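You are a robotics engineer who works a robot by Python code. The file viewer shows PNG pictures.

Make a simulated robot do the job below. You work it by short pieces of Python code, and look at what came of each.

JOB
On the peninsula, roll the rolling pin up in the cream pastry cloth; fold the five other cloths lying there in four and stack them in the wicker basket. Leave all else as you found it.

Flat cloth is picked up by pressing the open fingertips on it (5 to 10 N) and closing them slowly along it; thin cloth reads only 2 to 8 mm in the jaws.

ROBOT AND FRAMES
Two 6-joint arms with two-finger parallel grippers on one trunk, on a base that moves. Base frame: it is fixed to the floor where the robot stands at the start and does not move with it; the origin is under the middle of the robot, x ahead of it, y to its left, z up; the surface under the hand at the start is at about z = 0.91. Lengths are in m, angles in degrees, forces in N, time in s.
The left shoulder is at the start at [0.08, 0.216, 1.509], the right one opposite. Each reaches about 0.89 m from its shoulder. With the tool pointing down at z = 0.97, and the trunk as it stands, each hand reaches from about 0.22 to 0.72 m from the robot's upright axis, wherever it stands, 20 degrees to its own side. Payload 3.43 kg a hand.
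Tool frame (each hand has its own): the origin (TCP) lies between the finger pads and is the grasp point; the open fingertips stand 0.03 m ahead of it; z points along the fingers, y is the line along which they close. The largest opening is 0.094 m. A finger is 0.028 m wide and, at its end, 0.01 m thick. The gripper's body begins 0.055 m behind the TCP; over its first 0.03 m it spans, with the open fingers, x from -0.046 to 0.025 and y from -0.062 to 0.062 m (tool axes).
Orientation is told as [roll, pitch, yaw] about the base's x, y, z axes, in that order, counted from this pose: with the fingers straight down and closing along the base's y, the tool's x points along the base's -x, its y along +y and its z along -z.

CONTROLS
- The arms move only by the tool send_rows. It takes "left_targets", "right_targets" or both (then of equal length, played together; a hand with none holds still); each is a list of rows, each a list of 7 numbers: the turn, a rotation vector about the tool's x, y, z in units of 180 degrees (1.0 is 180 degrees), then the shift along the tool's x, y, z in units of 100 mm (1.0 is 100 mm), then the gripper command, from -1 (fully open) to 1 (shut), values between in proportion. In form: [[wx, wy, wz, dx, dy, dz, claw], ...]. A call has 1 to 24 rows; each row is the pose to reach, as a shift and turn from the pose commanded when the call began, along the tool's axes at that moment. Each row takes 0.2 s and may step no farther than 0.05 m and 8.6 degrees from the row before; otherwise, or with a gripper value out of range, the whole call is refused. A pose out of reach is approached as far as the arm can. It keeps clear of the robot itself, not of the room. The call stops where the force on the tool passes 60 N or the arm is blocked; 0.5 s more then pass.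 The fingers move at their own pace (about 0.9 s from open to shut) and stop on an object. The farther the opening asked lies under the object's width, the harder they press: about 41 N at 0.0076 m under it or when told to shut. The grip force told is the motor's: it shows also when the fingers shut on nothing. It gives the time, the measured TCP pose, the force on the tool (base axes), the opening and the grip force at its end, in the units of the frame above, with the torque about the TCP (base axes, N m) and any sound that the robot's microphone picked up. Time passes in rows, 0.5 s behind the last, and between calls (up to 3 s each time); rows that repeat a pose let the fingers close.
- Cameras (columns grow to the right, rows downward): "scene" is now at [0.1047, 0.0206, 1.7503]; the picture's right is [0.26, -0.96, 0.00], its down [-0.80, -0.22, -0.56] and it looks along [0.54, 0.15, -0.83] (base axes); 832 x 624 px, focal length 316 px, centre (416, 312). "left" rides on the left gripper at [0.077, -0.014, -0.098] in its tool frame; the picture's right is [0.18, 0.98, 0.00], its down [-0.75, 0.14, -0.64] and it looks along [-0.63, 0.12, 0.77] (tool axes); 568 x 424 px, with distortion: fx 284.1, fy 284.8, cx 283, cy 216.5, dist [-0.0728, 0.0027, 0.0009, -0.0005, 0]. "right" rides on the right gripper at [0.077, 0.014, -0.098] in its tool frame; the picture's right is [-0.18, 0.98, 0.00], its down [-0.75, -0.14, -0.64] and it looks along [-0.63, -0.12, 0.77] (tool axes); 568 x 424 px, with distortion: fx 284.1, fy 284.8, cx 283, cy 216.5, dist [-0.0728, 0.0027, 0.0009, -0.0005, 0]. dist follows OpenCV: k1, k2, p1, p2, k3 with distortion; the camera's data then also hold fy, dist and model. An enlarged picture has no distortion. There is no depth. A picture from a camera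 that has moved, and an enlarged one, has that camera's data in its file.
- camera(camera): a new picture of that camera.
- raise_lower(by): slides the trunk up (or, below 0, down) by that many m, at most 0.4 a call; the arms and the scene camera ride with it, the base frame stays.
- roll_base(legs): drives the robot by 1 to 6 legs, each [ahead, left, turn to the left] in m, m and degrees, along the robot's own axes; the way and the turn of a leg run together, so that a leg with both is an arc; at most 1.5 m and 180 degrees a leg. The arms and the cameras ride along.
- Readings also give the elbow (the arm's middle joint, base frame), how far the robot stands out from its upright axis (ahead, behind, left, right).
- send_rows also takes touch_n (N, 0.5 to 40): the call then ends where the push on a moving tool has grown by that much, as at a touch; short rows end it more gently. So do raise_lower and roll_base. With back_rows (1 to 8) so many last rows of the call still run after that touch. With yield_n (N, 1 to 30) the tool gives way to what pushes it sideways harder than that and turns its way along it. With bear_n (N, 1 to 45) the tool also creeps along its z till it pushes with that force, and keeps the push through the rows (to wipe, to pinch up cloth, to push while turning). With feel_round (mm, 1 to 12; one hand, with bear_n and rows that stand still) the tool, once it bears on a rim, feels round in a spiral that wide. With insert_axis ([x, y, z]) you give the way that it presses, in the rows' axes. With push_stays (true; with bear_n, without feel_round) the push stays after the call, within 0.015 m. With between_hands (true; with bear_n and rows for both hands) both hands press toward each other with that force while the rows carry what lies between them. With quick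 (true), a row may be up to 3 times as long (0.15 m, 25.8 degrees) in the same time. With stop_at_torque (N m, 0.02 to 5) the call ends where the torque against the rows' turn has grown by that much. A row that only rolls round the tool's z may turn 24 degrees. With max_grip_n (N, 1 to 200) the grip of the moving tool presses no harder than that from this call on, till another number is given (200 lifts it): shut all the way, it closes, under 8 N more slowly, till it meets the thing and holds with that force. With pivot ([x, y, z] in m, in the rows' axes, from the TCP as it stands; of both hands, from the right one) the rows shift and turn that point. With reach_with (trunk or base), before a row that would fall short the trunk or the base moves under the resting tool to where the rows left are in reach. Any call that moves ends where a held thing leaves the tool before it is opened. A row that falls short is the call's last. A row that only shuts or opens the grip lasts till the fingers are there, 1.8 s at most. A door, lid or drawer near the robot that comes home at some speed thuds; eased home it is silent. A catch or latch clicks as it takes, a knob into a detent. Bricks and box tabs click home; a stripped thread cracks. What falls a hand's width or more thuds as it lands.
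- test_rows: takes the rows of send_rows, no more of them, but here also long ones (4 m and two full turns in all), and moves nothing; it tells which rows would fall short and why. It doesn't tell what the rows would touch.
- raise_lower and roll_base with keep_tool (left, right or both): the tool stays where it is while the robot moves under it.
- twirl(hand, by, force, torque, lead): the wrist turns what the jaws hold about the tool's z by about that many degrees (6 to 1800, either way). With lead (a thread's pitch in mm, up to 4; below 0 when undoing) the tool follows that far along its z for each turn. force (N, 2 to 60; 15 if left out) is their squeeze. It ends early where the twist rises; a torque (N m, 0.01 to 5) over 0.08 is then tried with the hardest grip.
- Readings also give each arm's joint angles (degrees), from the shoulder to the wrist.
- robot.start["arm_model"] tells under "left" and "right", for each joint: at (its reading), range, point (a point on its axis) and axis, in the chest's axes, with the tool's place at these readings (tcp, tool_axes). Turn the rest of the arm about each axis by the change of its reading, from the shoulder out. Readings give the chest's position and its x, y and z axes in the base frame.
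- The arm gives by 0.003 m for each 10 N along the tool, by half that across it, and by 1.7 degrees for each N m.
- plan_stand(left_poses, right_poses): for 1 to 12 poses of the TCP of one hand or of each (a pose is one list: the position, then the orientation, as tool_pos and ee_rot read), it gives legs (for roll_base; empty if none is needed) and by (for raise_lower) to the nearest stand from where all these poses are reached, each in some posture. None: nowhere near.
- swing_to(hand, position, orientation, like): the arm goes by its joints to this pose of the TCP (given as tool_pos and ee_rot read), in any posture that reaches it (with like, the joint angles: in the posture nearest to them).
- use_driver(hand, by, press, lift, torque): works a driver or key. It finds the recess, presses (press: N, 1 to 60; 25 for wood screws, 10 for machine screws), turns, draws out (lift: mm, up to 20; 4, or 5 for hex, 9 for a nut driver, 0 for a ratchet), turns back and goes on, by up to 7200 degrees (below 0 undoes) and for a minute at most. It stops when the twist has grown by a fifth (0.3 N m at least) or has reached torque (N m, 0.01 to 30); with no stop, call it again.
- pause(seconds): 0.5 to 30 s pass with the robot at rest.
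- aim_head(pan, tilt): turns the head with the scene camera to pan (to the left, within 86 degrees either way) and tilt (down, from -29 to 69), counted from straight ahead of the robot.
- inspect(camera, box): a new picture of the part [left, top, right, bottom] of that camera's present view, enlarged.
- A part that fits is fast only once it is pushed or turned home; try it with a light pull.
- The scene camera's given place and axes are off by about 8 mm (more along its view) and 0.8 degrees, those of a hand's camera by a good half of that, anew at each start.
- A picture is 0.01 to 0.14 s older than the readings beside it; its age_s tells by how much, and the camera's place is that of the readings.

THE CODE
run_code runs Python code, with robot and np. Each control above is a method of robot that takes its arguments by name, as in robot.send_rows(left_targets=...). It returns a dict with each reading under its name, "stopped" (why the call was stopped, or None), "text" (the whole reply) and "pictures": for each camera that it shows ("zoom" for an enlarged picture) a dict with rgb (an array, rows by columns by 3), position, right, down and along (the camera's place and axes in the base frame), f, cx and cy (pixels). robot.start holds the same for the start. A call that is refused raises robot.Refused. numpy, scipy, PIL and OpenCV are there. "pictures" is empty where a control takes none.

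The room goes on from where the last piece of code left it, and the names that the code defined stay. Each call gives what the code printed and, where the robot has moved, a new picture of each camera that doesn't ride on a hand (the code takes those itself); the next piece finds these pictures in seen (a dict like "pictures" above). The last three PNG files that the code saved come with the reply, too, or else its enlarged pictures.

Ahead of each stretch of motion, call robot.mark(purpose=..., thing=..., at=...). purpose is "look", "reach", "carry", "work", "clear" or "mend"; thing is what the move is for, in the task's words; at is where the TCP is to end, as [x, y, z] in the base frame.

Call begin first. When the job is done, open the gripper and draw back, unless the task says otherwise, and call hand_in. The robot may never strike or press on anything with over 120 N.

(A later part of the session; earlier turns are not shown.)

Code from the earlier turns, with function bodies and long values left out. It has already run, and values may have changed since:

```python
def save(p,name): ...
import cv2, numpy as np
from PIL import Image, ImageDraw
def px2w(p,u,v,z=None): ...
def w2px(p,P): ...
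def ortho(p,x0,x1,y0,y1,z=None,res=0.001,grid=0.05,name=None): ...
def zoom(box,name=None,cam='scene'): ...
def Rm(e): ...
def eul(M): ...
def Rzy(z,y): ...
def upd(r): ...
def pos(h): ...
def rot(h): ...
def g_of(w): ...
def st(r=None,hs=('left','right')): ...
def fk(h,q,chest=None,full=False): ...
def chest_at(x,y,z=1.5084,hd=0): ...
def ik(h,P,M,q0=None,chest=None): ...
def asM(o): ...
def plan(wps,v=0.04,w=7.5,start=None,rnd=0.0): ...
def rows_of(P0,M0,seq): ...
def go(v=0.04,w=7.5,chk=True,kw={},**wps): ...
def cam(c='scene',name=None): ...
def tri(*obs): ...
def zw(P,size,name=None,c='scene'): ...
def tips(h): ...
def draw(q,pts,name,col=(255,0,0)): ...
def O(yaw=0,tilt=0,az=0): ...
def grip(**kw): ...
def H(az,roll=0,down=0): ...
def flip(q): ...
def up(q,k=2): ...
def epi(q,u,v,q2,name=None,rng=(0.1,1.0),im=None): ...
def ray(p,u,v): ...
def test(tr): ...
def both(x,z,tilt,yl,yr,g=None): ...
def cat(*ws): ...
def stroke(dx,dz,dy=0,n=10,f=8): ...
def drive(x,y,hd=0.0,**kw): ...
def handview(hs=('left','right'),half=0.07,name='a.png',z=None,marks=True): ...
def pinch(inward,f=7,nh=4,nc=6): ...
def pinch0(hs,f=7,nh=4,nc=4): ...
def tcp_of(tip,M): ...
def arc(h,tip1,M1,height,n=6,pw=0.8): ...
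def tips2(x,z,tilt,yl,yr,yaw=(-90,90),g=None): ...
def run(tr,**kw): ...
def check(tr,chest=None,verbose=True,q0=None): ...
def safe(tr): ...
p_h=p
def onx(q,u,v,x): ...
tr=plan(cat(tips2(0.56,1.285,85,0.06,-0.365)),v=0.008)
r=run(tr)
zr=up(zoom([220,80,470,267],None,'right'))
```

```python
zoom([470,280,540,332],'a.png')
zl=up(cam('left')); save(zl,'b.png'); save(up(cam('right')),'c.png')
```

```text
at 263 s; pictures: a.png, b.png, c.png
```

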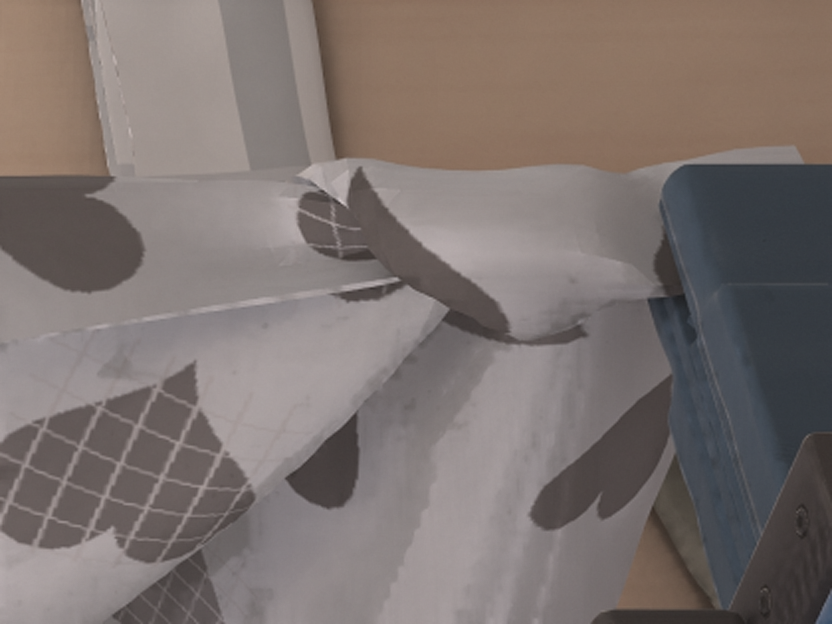

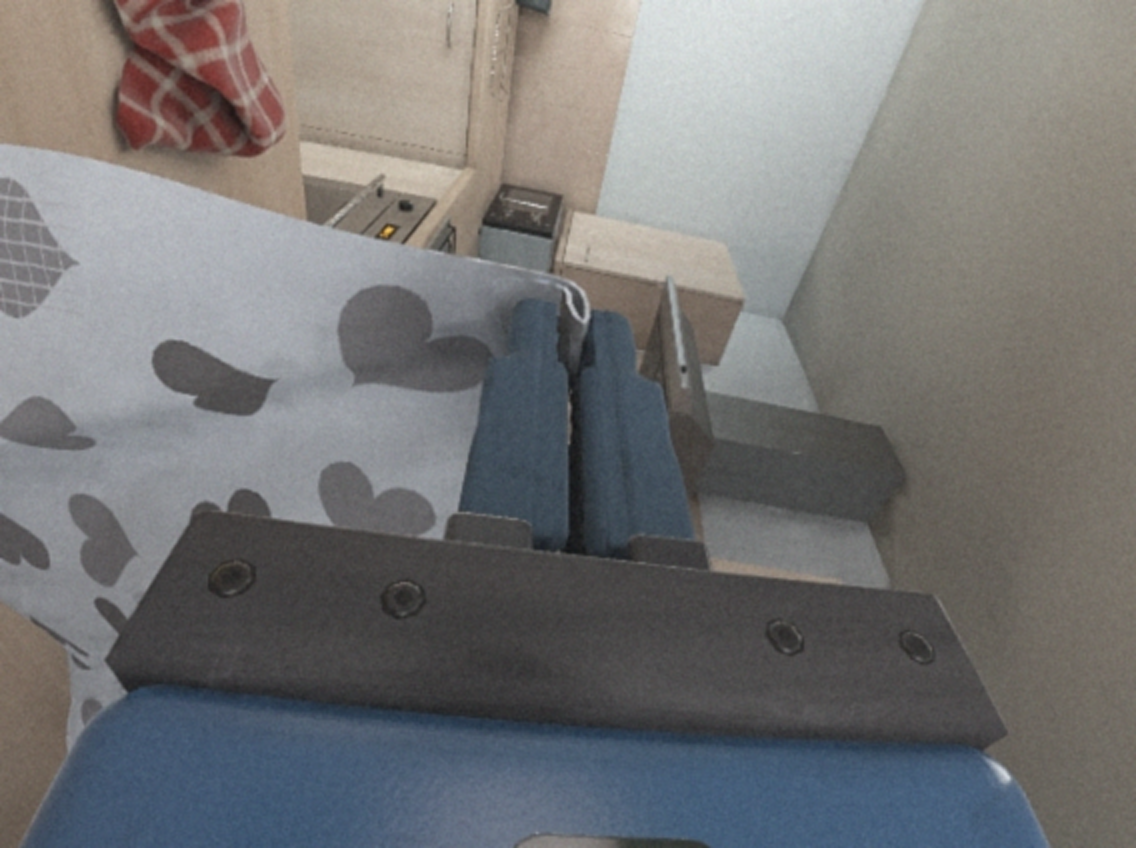

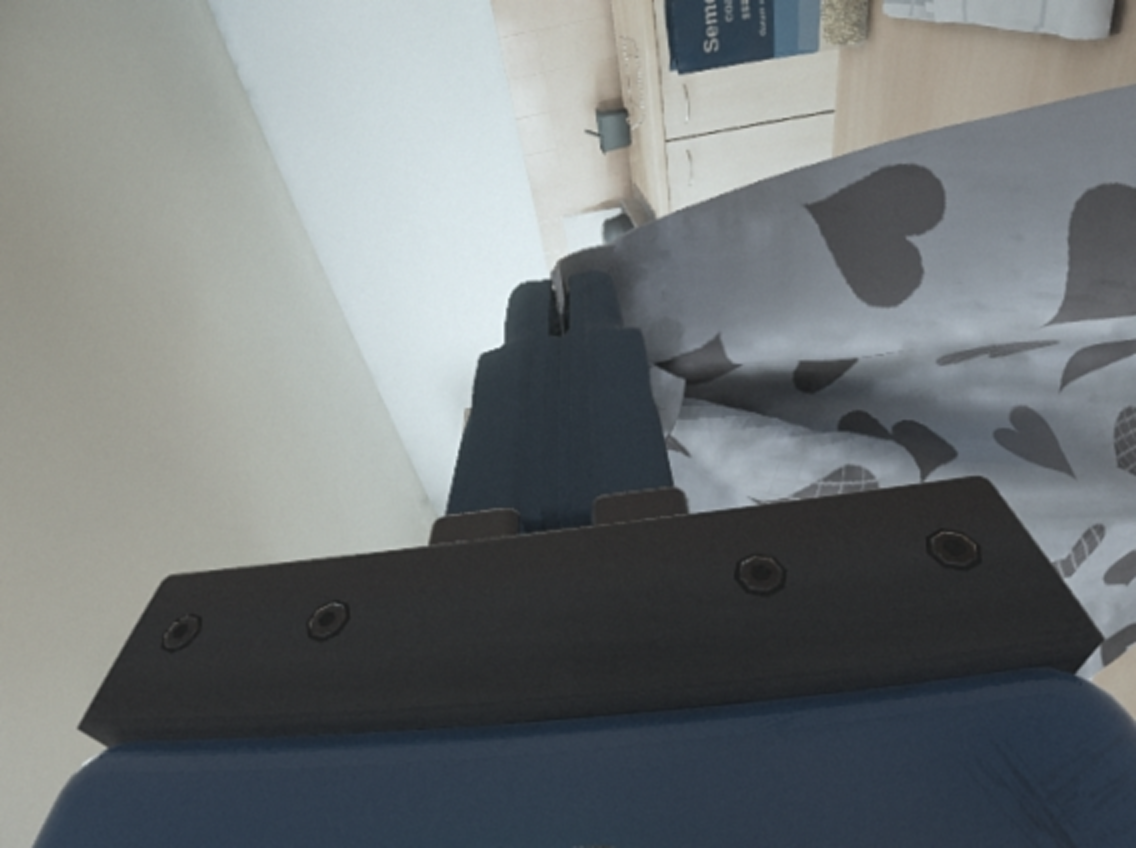

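```python
tr=plan(cat(tips2(0.565,1.285,85,0.085,-0.39)),v=0.003)
r=run(tr,touch_n=5); st(r)
zoom([470,275,560,342],'b.png'); zw([0.56,-0.15,1.1],0.6,'a.png');
```

```text
STOPPED: stopped in row 9 (left hand): the held thing left the tool; the commanded pose is now the measured one
l [0.5349 0.0857 1.287 ] [ 84.9  -0.1 -89.7] F [2.4, -2.5, 3.4] gap 0.0 gf 29.4 q [6.2, -22.6, 0.0, 146.3, 9.3, -39.3, -97.6]
r [ 0.535  -0.3909  1.2885] [-84.7   0.   89.7] F [-1.8, -6.0, -2.4] gap 0.0027 gf 41.1 q [7.5, -22.1, 0.0, 146.5, 11.2, -40.2, -99.3]
t 264.9 base [0.0698, -0.1515, 0.0] chest [0.0719, -0.1501, 1.5084]
  > left joints allow a turn about the tool's z of: [70.0, -270.0]
  > right joints allow a turn about the tool's z of: [270.0, -70.0]
at 267 s; pictures: scene, b.png, a.png
```

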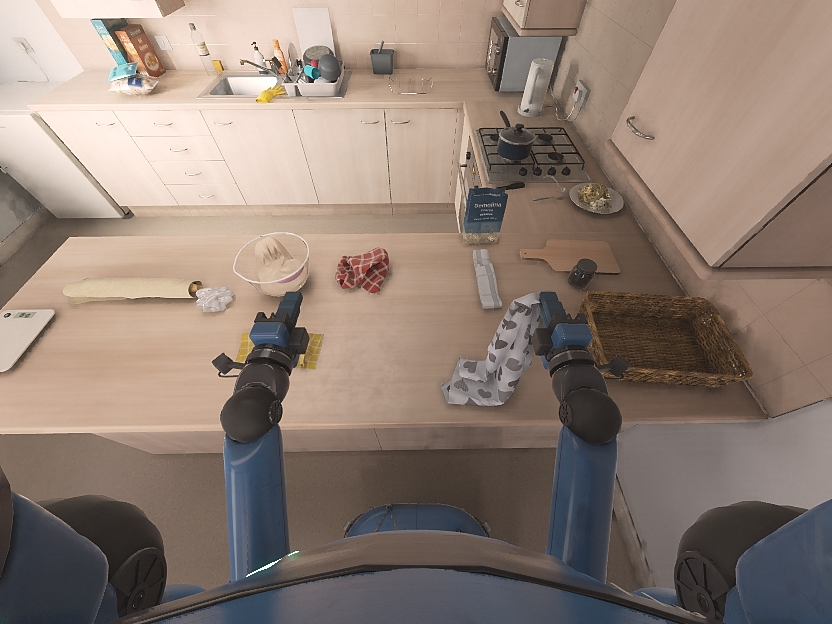

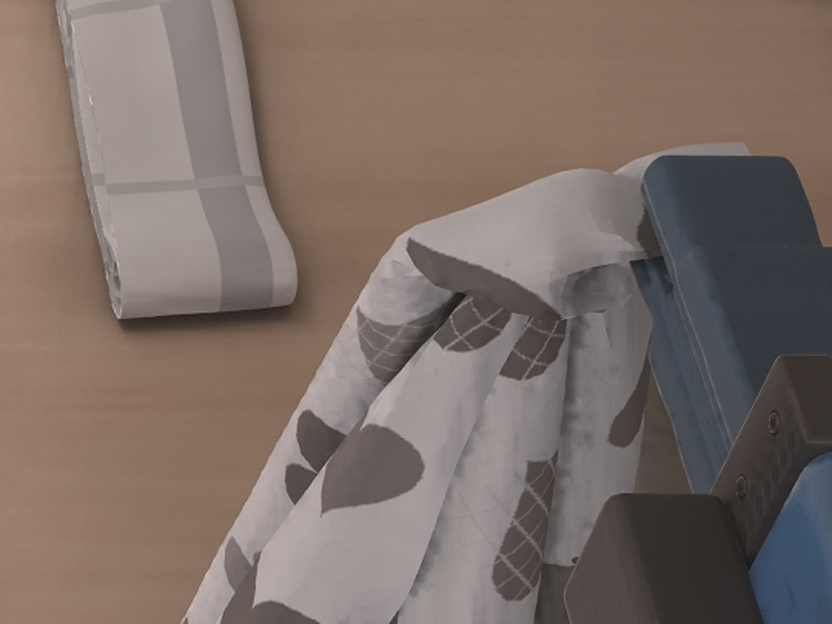

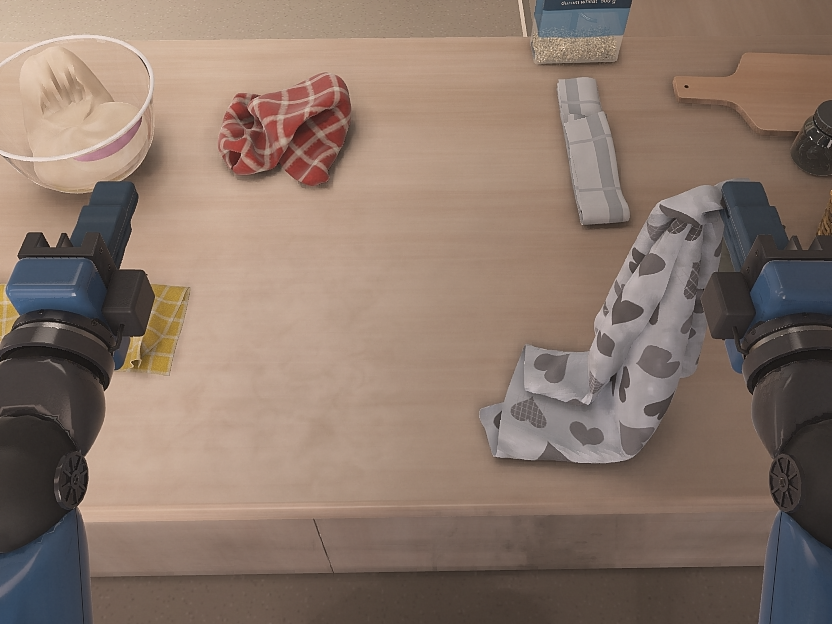

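```python
robot.mark(purpose='mend',thing='hearts cloth',at=[0.58,-0.17,1.56])
tr=plan(dict(right=[([0.58,-0.33,1.42],H(20,90,5),None),([0.58,-0.18,1.57],H(55,90,0),None)],left=[([0.52,0.10,1.20],H(-30,-45,15),g_of(0.04)),([0.50,0.08,1.12],H(-62,0,12),g_of(0.06))]),v=0.03)
if safe(tr):
    r=run(tr); st(r)
    z1=zw([0.59,-0.15,1.26],0.6,'a.png'); zl=up(flip(cam('left'))); save(zl,'b.png')
```

```text
check right 15 rows err 0.0197 jump 6 elbow z 1.14 end q [ -3.  40.   0. 138.  52. -88. -92.] (4, array([  10.,   -2.,    0.,  147.,   30.,  -62., -106.]))
at 267 s; pictures: none, as the robot has not moved
```

```python
tr=plan(dict(right=[([0.63,-0.36,1.38],H(12,90,5),None),([0.62,-0.25,1.50],H(38,90,0),None),([0.59,-0.18,1.57],H(55,90,0),None)],left=[([0.55,0.10,1.22],H(-20,-65,10),g_of(0.03)),([0.53,0.09,1.16],H(-45,-25,12),g_of(0.05)),([0.52,0.08,1.12],H(-62,0,12),g_of(0.06))]),v=0.03)
if safe(tr):
    r=run(tr); st(r)
    z1=zw([0.60,-0.15,1.26],0.6,'a.png'); zl=up(flip(cam('left'))); save(zl,'b.png')
```

```text
l [0.5198 0.0802 1.1206] [  1.  -78.1 -63. ] F [4.9, 0.0, 0.9] gap 0.0603 gf 0.1 q [35.1, -3.4, 0.0, 103.4, 79.4, -98.9, -81.8]
r [ 0.5894 -0.1795  1.5703] [-89.7   0.  144.9] F [-1.7, -2.4, -3.1] gap 0.0027 gf 40.8 q [-3.4, 40.5, 0.0, 135.9, 51.6, -88.1, -92.9]
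t 273.2 base [0.0698, -0.1514, 0.0] chest [0.0718, -0.1502, 1.5084]
  > left joints allow a turn about the tool's z of: [90.0, -250.0]
  > right joints allow a turn about the tool's z of: [260.0, -80.0]
at 275 s; pictures: scene, a.png, b.png
```

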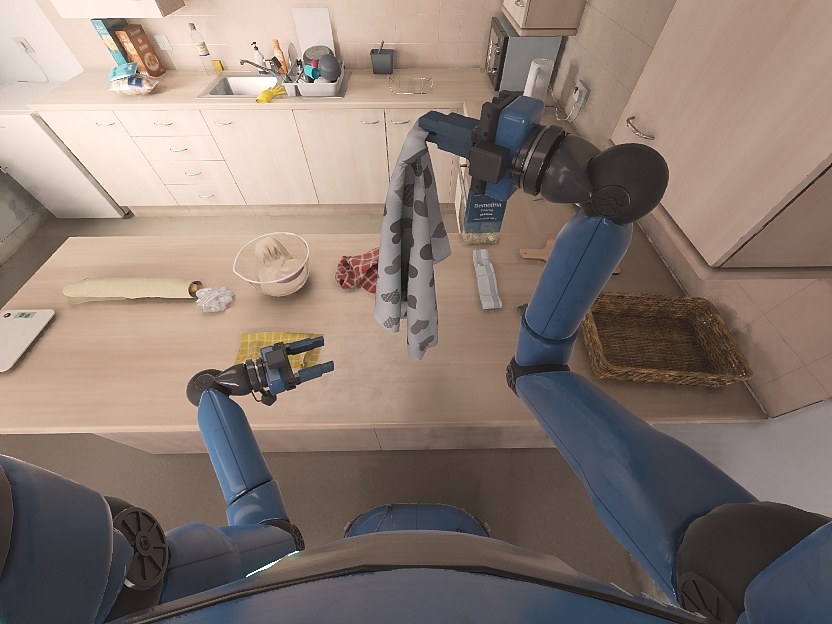

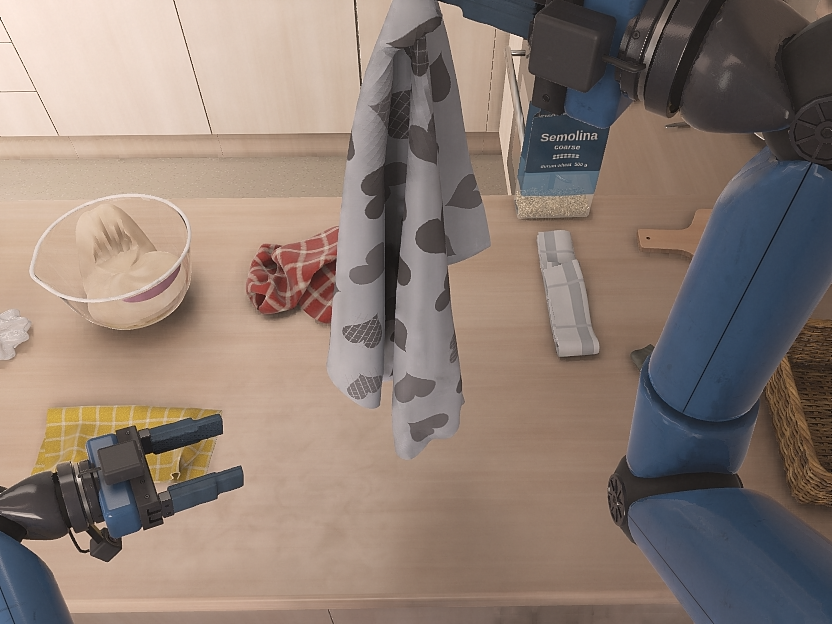

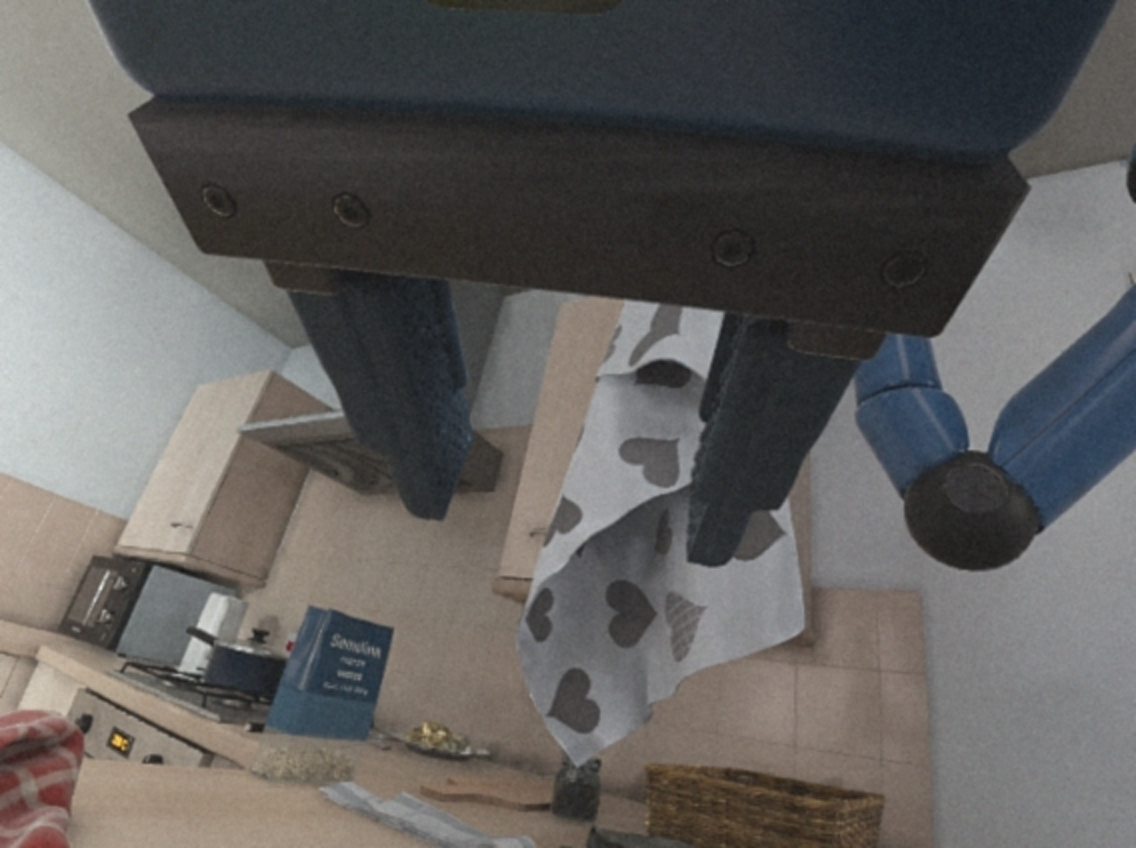

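```python
z2=zoom([355,235,475,370],'a.png')
zl=up(flip(zoom([110,20,390,280],None,'left'))); save(zl,'b.png')
zoom([385,105,455,190],'c.png');
```

```text
at 280 s; pictures: a.png, b.png, c.png
```

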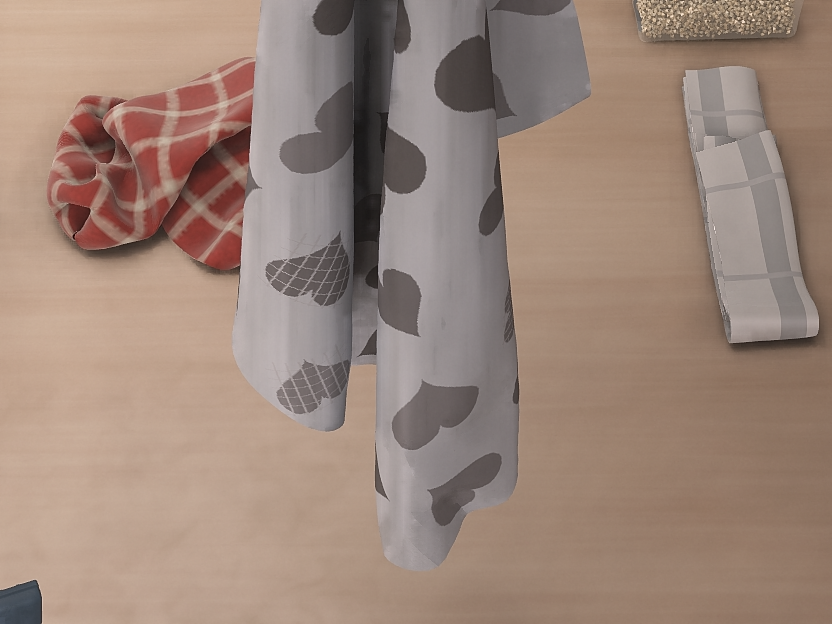

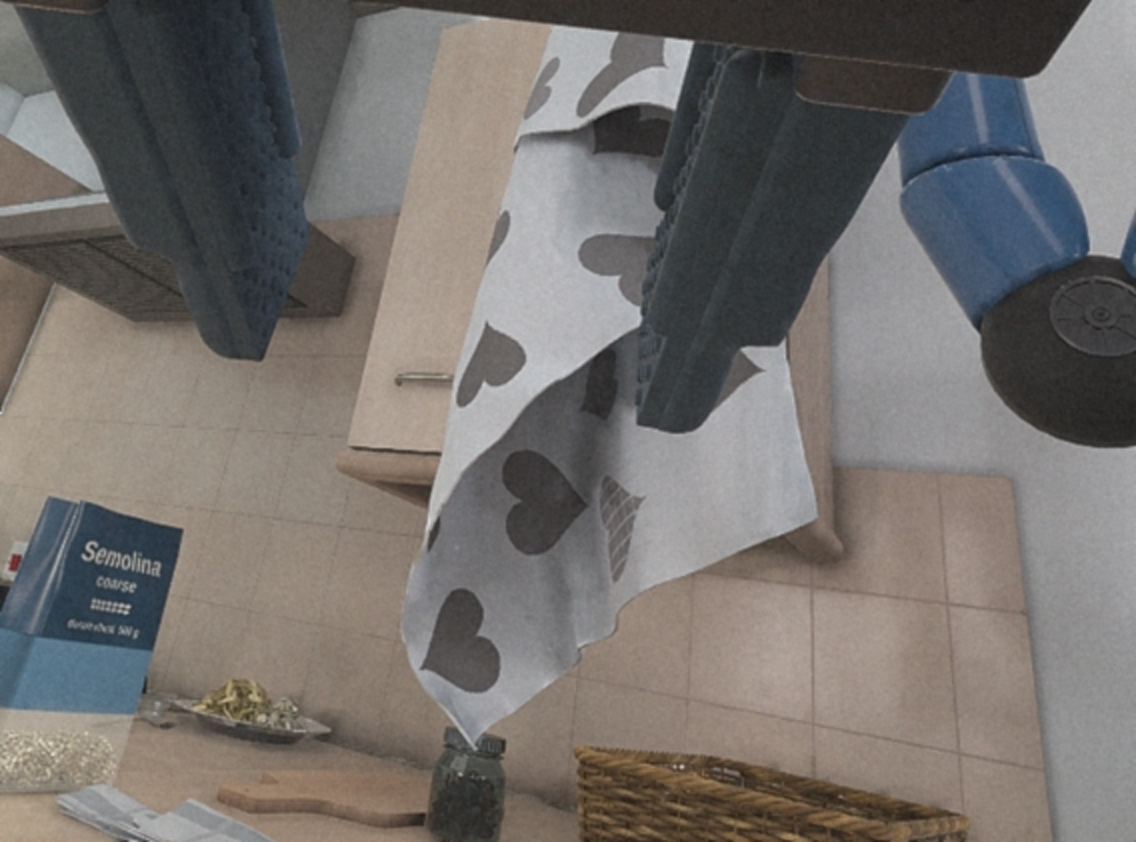

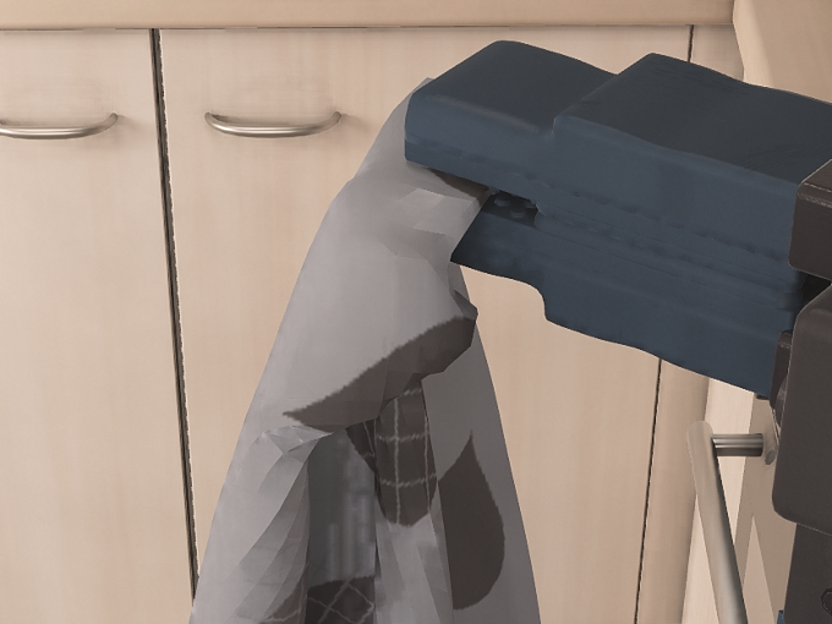

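```python
im=z2['rgb'].copy()
for uv,col in [((473,748),(255,0,0)),((816,517),(0,255,0)),((516,145),(0,0,255))]:
    o,d=ray(zl,*uv)
    for t in np.arange(0.2,0.6,0.02):
        P=o+t*d; a,b=w2px(z2,P); cv2.circle(im,(int(a),int(b)),3,col,-1); cv2.putText(im,'%.2f'%t,(int(a),int(b)-5),0,0.3,col,1)
    print([ (o+t*d).round(3) for t in (0.3,0.36)])
Image.fromarray(im).save('a.png')
```

```text
[array([ 0.597, -0.09 ,  1.042]), array([ 0.625, -0.143,  1.038])]
[array([ 0.506, -0.117,  1.12 ]), array([ 0.517, -0.175,  1.132])]
[array([ 0.589, -0.045,  1.222]), array([ 0.616, -0.088,  1.253])]
at 280 s; pictures: a.png
```

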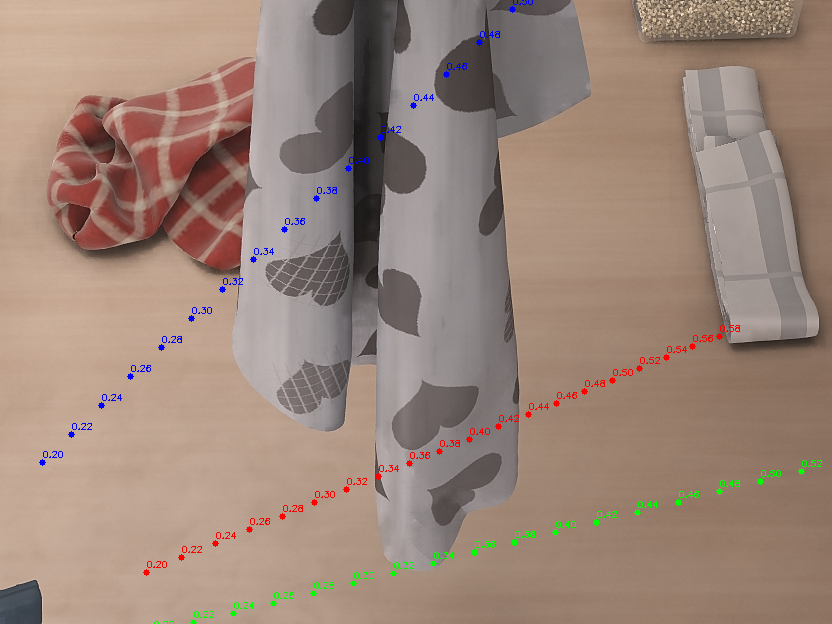

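```python
robot.mark(purpose='reach',thing='hearts cloth',at=[0.63,-0.16,1.05])
tr=plan(dict(left=[([0.55,-0.085,1.05],H(-35,0,4),None)]),v=0.03)
if safe(tr):
    r=run(tr); st(r,['left'])
    zl2=up(flip(zoom([110,0,450,255],None,'left'))); save(zl2,'b.png')
```

```text
l [ 0.5496 -0.0851  1.0493] [ -2.  -85.8 -32.9] F [5.1, -0.6, 2.1] gap 0.0603 gf 0.1 q [-8.3, -17.7, 0.0, 98.5, 99.2, -26.8, -102.2]
t 281.8 base [0.0698, -0.1515, 0.0] chest [0.0718, -0.1501, 1.5084]
  > left joints allow a turn about the tool's z of: [70.0, -270.0]
at 282 s; pictures: scene, b.png
```

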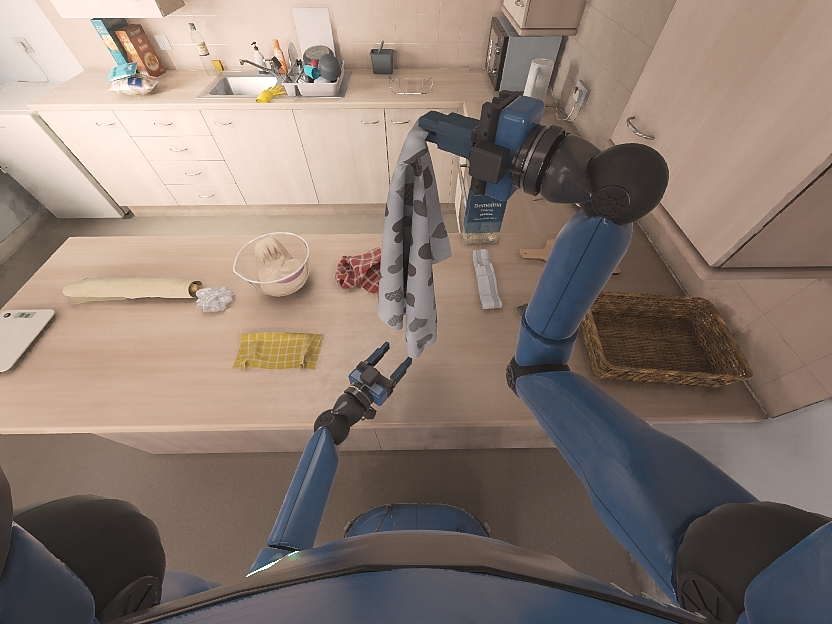

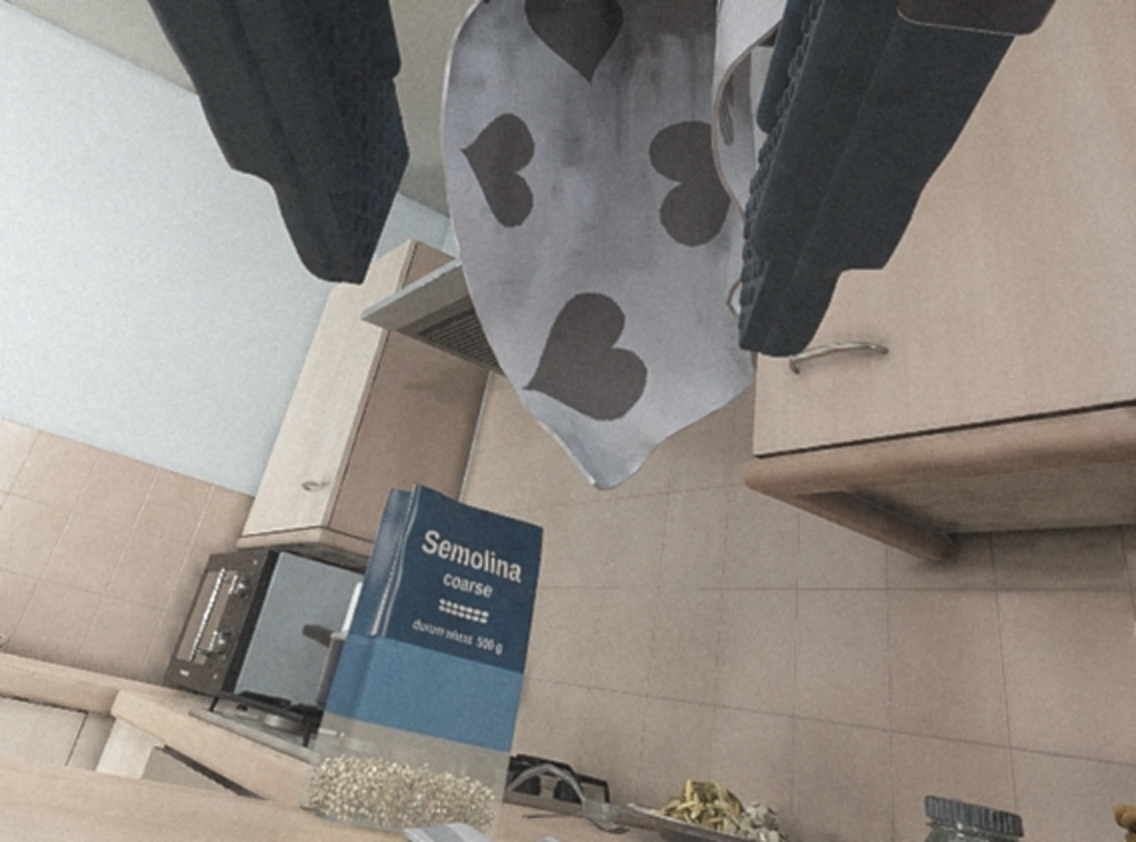

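```python
print('tip',tri((zl,473,748),(zl2,598,486)))
print('heart tip',tri((zl,421,668),(zl2,525,389)))
print('heart notch',tri((zl,481,635),(zl2,615,349)))
print('heart2 tip',tri((zl,589,505),(zl2,738,190)), 'notch',tri((zl,523,503),(zl2,682,185)))
print('pelmet',tri((zl,337,464),(zl2,746,480)),'door corner',tri((zl,349,446),(zl2,755,457)))
p=cam(); print(tri((p,609,140),(zl2,755,457)), tri((p_h,626,157),(zl2,755,457)))
o,d=ray(zl2,746,484); print([ (o+t*d).round(3) for t in (0.9,0.95,1.0)])
```

```text
tip (array([ 0.6372, -0.1623,  1.0334]), [0.0029, 0.0029])
heart tip (array([ 0.6569, -0.1481,  1.0557]), [0.0029, 0.0029])
heart notch (array([ 0.6434, -0.1657,  1.0709]), [0.0034, 0.0034])
heart2 tip (array([ 0.6161, -0.1849,  1.125 ]), [0.0086, 0.0086]) notch (array([ 0.6378, -0.1764,  1.1258]), [0.0023, 0.0023])
pelmet (array([ 1.2113, -0.7455,  1.256 ]), [0.0008, 0.0008]) door corner (array([ 1.1988, -0.7455,  1.28  ]), [0.0012, 0.0012])
(array([ 1.1915, -0.7435,  1.2756]), [0.0046, 0.0046]) (array([ 1.196 , -0.7479,  1.2778]), [0.0046, 0.0046])
[array([ 1.091, -0.633,  1.208]), array([ 1.126, -0.666,  1.221]), array([ 1.162, -0.699,  1.233])]
at 282 s; pictures: none, as the robot has not moved
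```

```python
tipR=pos('right')+rot('right')[:,2]*0.03; M=H(20,90,0)
tr=plan(dict(right=[(tcp_of(tipR,M),M,None)],left=[([0.555,-0.176,1.045],H(0,0,2),None)]),v=0.02,w=4)
if safe(tr):
    r=run(tr); st(r); upd(robot.pause(seconds=1.0))
    zl3=up(flip(zoom([110,0,450,255],None,'left'))); save(zl3,'b.png'); z2=zoom([355,280,475,380],'a.png')
```

```text
check left 9 rows err 0.0533 jump 86 elbow z 1.14 end q [-51.  -5.   0.  85.  84.  51. -79.] (5, array([ -25.,  -15.,    0.,   98.,  164.,   -1., -163.]))
at 282 s; pictures: none, as the robot has not moved
```

```python
Mm=H(38,90,0)
tr=plan(dict(right=[(tcp_of(tipR,Mm),Mm,None),(tcp_of(tipR,M),M,None)],left=[([0.535,-0.11,1.055],H(-28,0,30),None),([0.555,-0.176,1.06],H(0,0,22),None)]),v=0.02,w=5)
check(tr)
if safe(tr):
    r=run(tr); st(r); upd(robot.pause(seconds=1.0))
    zl3=up(flip(zoom([110,0,450,255],None,'left'))); save(zl3,'b.png'); z2=zoom([355,280,475,380],'a.png')
```

```text
check right 12 rows err 0.0000 jump 6 elbow z 1.25 end q [-29.  39.   0. 146.  -9. -95. -91.] 
check left 12 rows err 0.0000 jump 20 elbow z 1.14 end q [-48.  -5.   0. 101. -58. -55.  66.] 
l [ 0.5549 -0.1768  1.0607] [ -0.3 -68.    0.3] F [2.4, -2.5, 1.4] gap 0.0603 gf 0.1 q [-48.7, -5.4, 0.0, 100.9, -58.3, -55.0, 66.1]
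r [ 0.5794 -0.1654  1.5701] [-90.2   0.  109.9] F [1.2, -4.4, -2.1] gap 0.0027 gf 40.6 q [-29.2, 39.0, 0.0, 145.5, -9.3, -94.2, -90.7]
t 285.2 base [0.0698, -0.1515, 0.0] chest [0.0721, -0.1502, 1.5084]
  > left joints allow a turn about the tool's z of: [230.0, -100.0]
  > right joints allow a turn about the tool's z of: [260.0, -80.0]
at 286 s; pictures: scene, b.png, a.png
```

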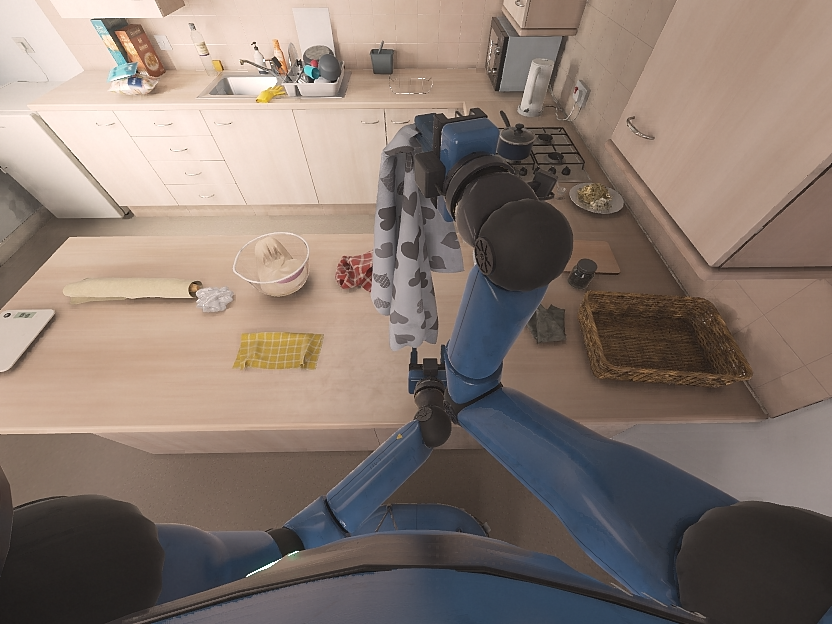

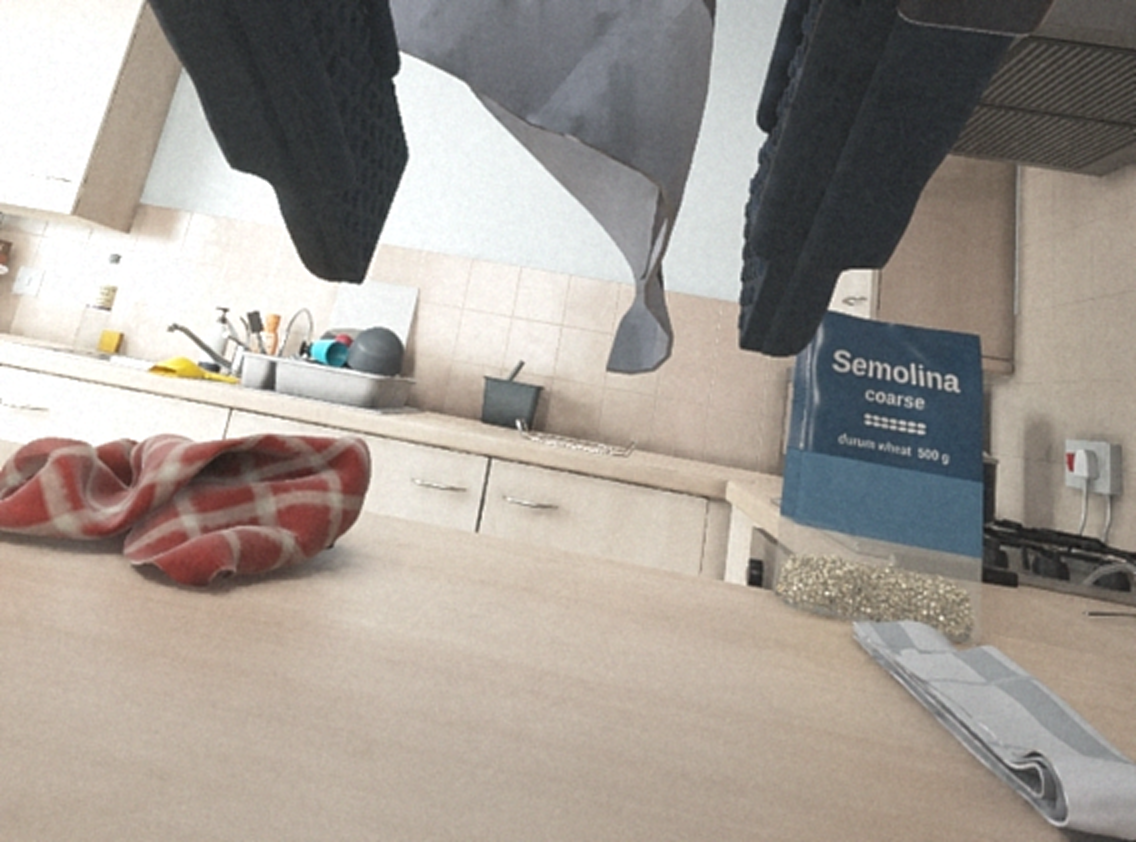

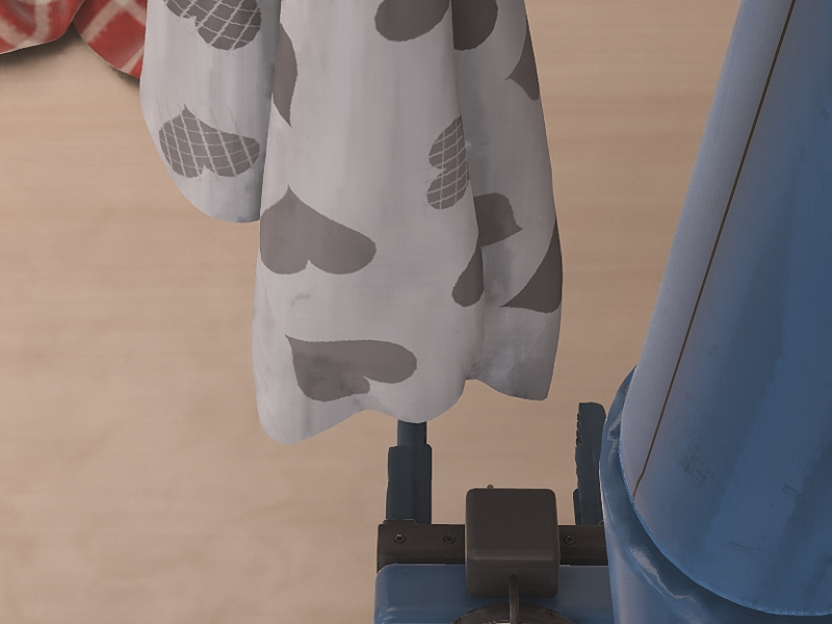

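```python
print(onx(zl3,640,373,0.628), px2w(zl3,640,373,1.033), tri((zl3,661,187),(z2,547,400)))
o,d=ray(zl3,640,373); print(o,d)
```

```text
[ 0.628  -0.1933  1.033 ] [ 0.6281 -0.1933  1.033 ] (array([ 0.5836, -0.1958,  1.0629]), [0.0041, 0.0041])
[ 0.4348 -0.1901  1.0255] [ 0.9991 -0.0163  0.0388]
at 286 s; pictures: none, as the robot has not moved
```

```python
M=H(2,0,6)
tr=plan(dict(left=[([0.575,-0.191,1.046],H(1,0,10),g_of(0.045)),(tcp_of([0.641,-0.191,1.044],M),M,None)]),v=0.02)
if safe(tr):
    r=run(tr); save(up(flip(zoom([110,0,450,255],None,'left'))),'a.png')
    r=grip(left=1.0); st(r); save(up(flip(zoom([110,0,450,255],None,'left'))),'b.png')
```

```text
l [ 0.6116 -0.1918  1.0467] [  1.6 -84.1   0.5] F [2.5, -3.1, 2.3] gap 0.0061 gf 40.6 q [-45.9, 3.5, 0.0, 78.5, -89.3, -47.7, 95.4]
r [ 0.5788 -0.1657  1.5698] [-90.3   0.  109.9] F [-0.9, -3.1, -3.6] gap 0.0027 gf 41.3 q [-29.1, 38.9, 0.0, 145.6, -9.2, -94.2, -90.7]
t 288.8 base [0.0698, -0.1515, 0.0] chest [0.0718, -0.15, 1.5084]
  > left_mean force: [2.74, -2.86, 1.83]
  > right_mean force: [-0.95, -3.16, -3.52]
  > left joints allow a turn about the tool's z of: [260.0, -70.0]
at 290 s; pictures: scene, a.png, b.png
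```

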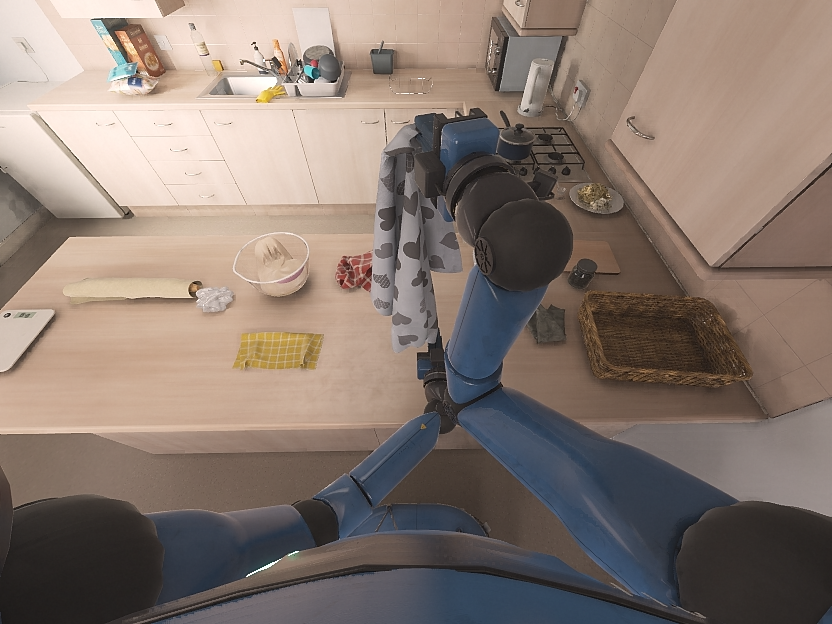

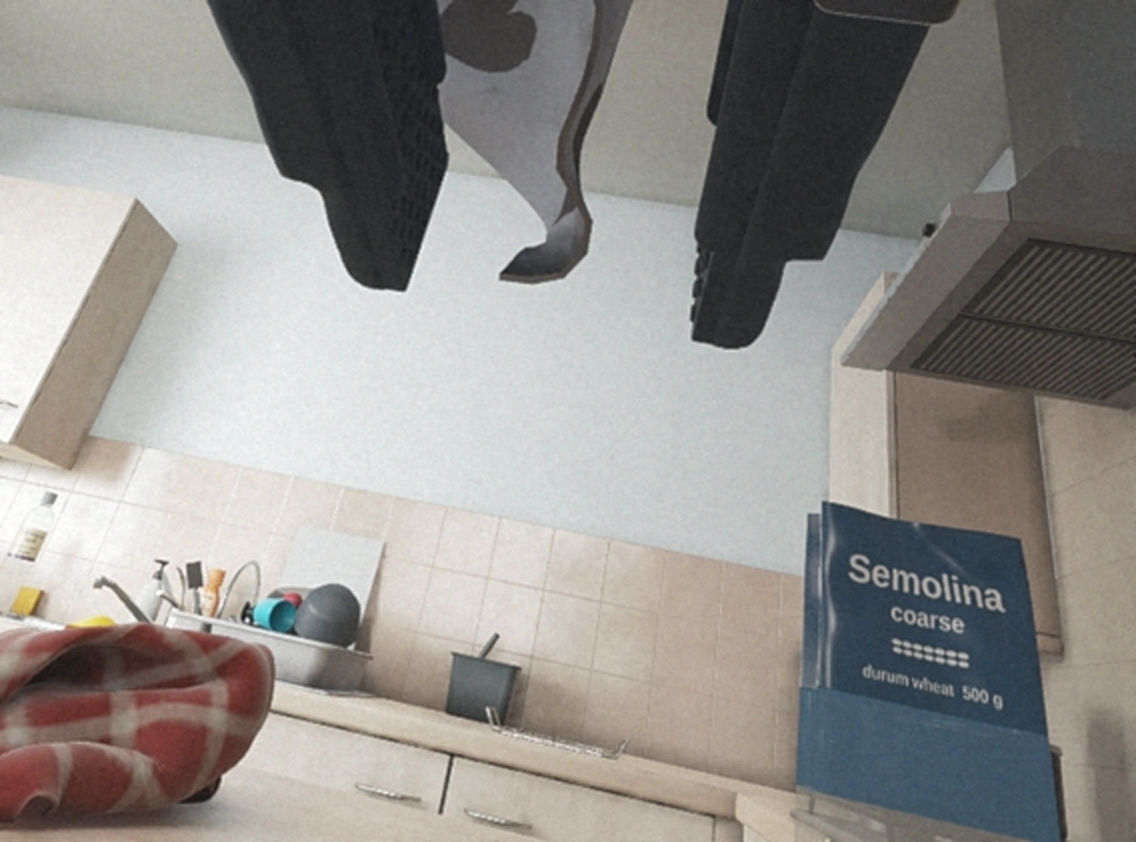

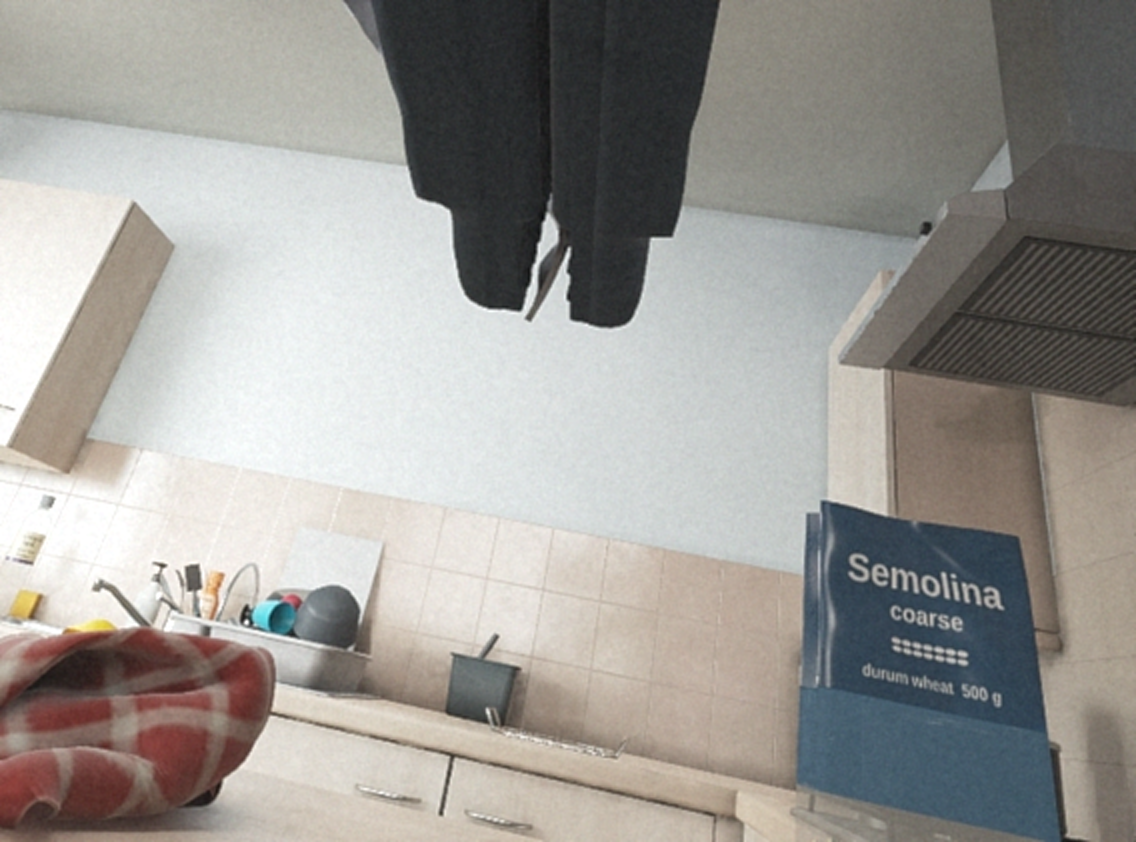

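```python
robot.mark(purpose='work',thing='hearts cloth',at=[0.59,-0.12,1.57])
tr=plan(dict(left=[([0.61,-0.04,1.18],H(-8,-30,15),None),([0.61,0.02,1.36],H(-30,-70,8),None),([0.61,0.0,1.44],H(-42,-85,5),None),([0.59,-0.12,1.58],H(-55,-90,0),None)],
             right=[([0.60,-0.28,1.48],H(35,80,3),None),([0.59,-0.37,1.31],H(52,45,8),None),([0.585,-0.385,1.28],H(56,35,10),-0.2),([0.53,-0.38,1.17],H(66,0,10),g_of(0.06))]),v=[0.035,0.035,0.018,0.035])
print([round(float(np.linalg.norm(a[0]-b[0])),2) for a,b in zip(tr['left'],tr['right'])])
if safe(tr):
    r=run(tr); st(r); upd(robot.pause(seconds=1.5))
    z1=zw([0.60,-0.15,1.26],0.62,'a.png'); zr=up(flip(cam('right'))); save(zr,'b.png')
```

```text
[0.49, 0.45, 0.43, 0.4, 0.39, 0.38, 0.36, 0.35, 0.34, 0.34, 0.35, 0.37, 0.39, 0.4, 0.4, 0.4, 0.41, 0.42, 0.42, 0.42, 0.43, 0.45, 0.47, 0.49]
check right 24 rows err 0.0056 jump 9 elbow z 1.15 end q [  34.    1.    0.  106.   83. -102.  -74.] (2, array([-11.,  31.,   0., 147.,  17., -90., -86.]))
at 290 s; pictures: none, as the robot has not moved
```

```python
tr=plan(dict(left=[([0.62,-0.04,1.18],H(-8,-30,15),None),([0.63,0.02,1.36],H(-30,-70,8),None),([0.62,0.0,1.44],H(-42,-85,5),None),([0.59,-0.12,1.58],H(-55,-90,0),None)],
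             right=[([0.625,-0.27,1.48],H(42,80,3),None),([0.61,-0.37,1.31],H(55,45,8),None),([0.60,-0.385,1.28],H(58,35,10),-0.2),([0.53,-0.38,1.17],H(66,0,10),g_of(0.06))]),v=[0.035,0.035,0.018,0.035])
if safe(tr):
    r=run(tr); st(r); upd(robot.pause(seconds=1.5))
    z1=zw([0.60,-0.15,1.26],0.62,'a.png'); zr=up(flip(cam('right'))); save(zr,'b.png')
```

```text
l [ 0.5902 -0.1189  1.5802] [  90.4    0.  -145. ] F [4.0, -0.5, 0.7] gap 0.0061 gf 40.8 q [-2.9, 41.9, 0.0, 135.5, 52.1, -88.0, -92.1]
r [ 0.5303 -0.3789  1.1694] [  2.4 -80.2  63.7] F [-1.8, -2.5, -2.1] gap 0.0596 gf 0.2 q [33.7, 0.9, 0.0, 106.2, 83.4, -102.2, -74.1]
t 298.9 base [0.0698, -0.1515, 0.0] chest [0.072, -0.1499, 1.5084]
  > left joints allow a turn about the tool's z of: [80.0, -260.0]
  > right joints allow a turn about the tool's z of: [240.0, -90.0]
at 303 s; pictures: scene, a.png, b.png
```

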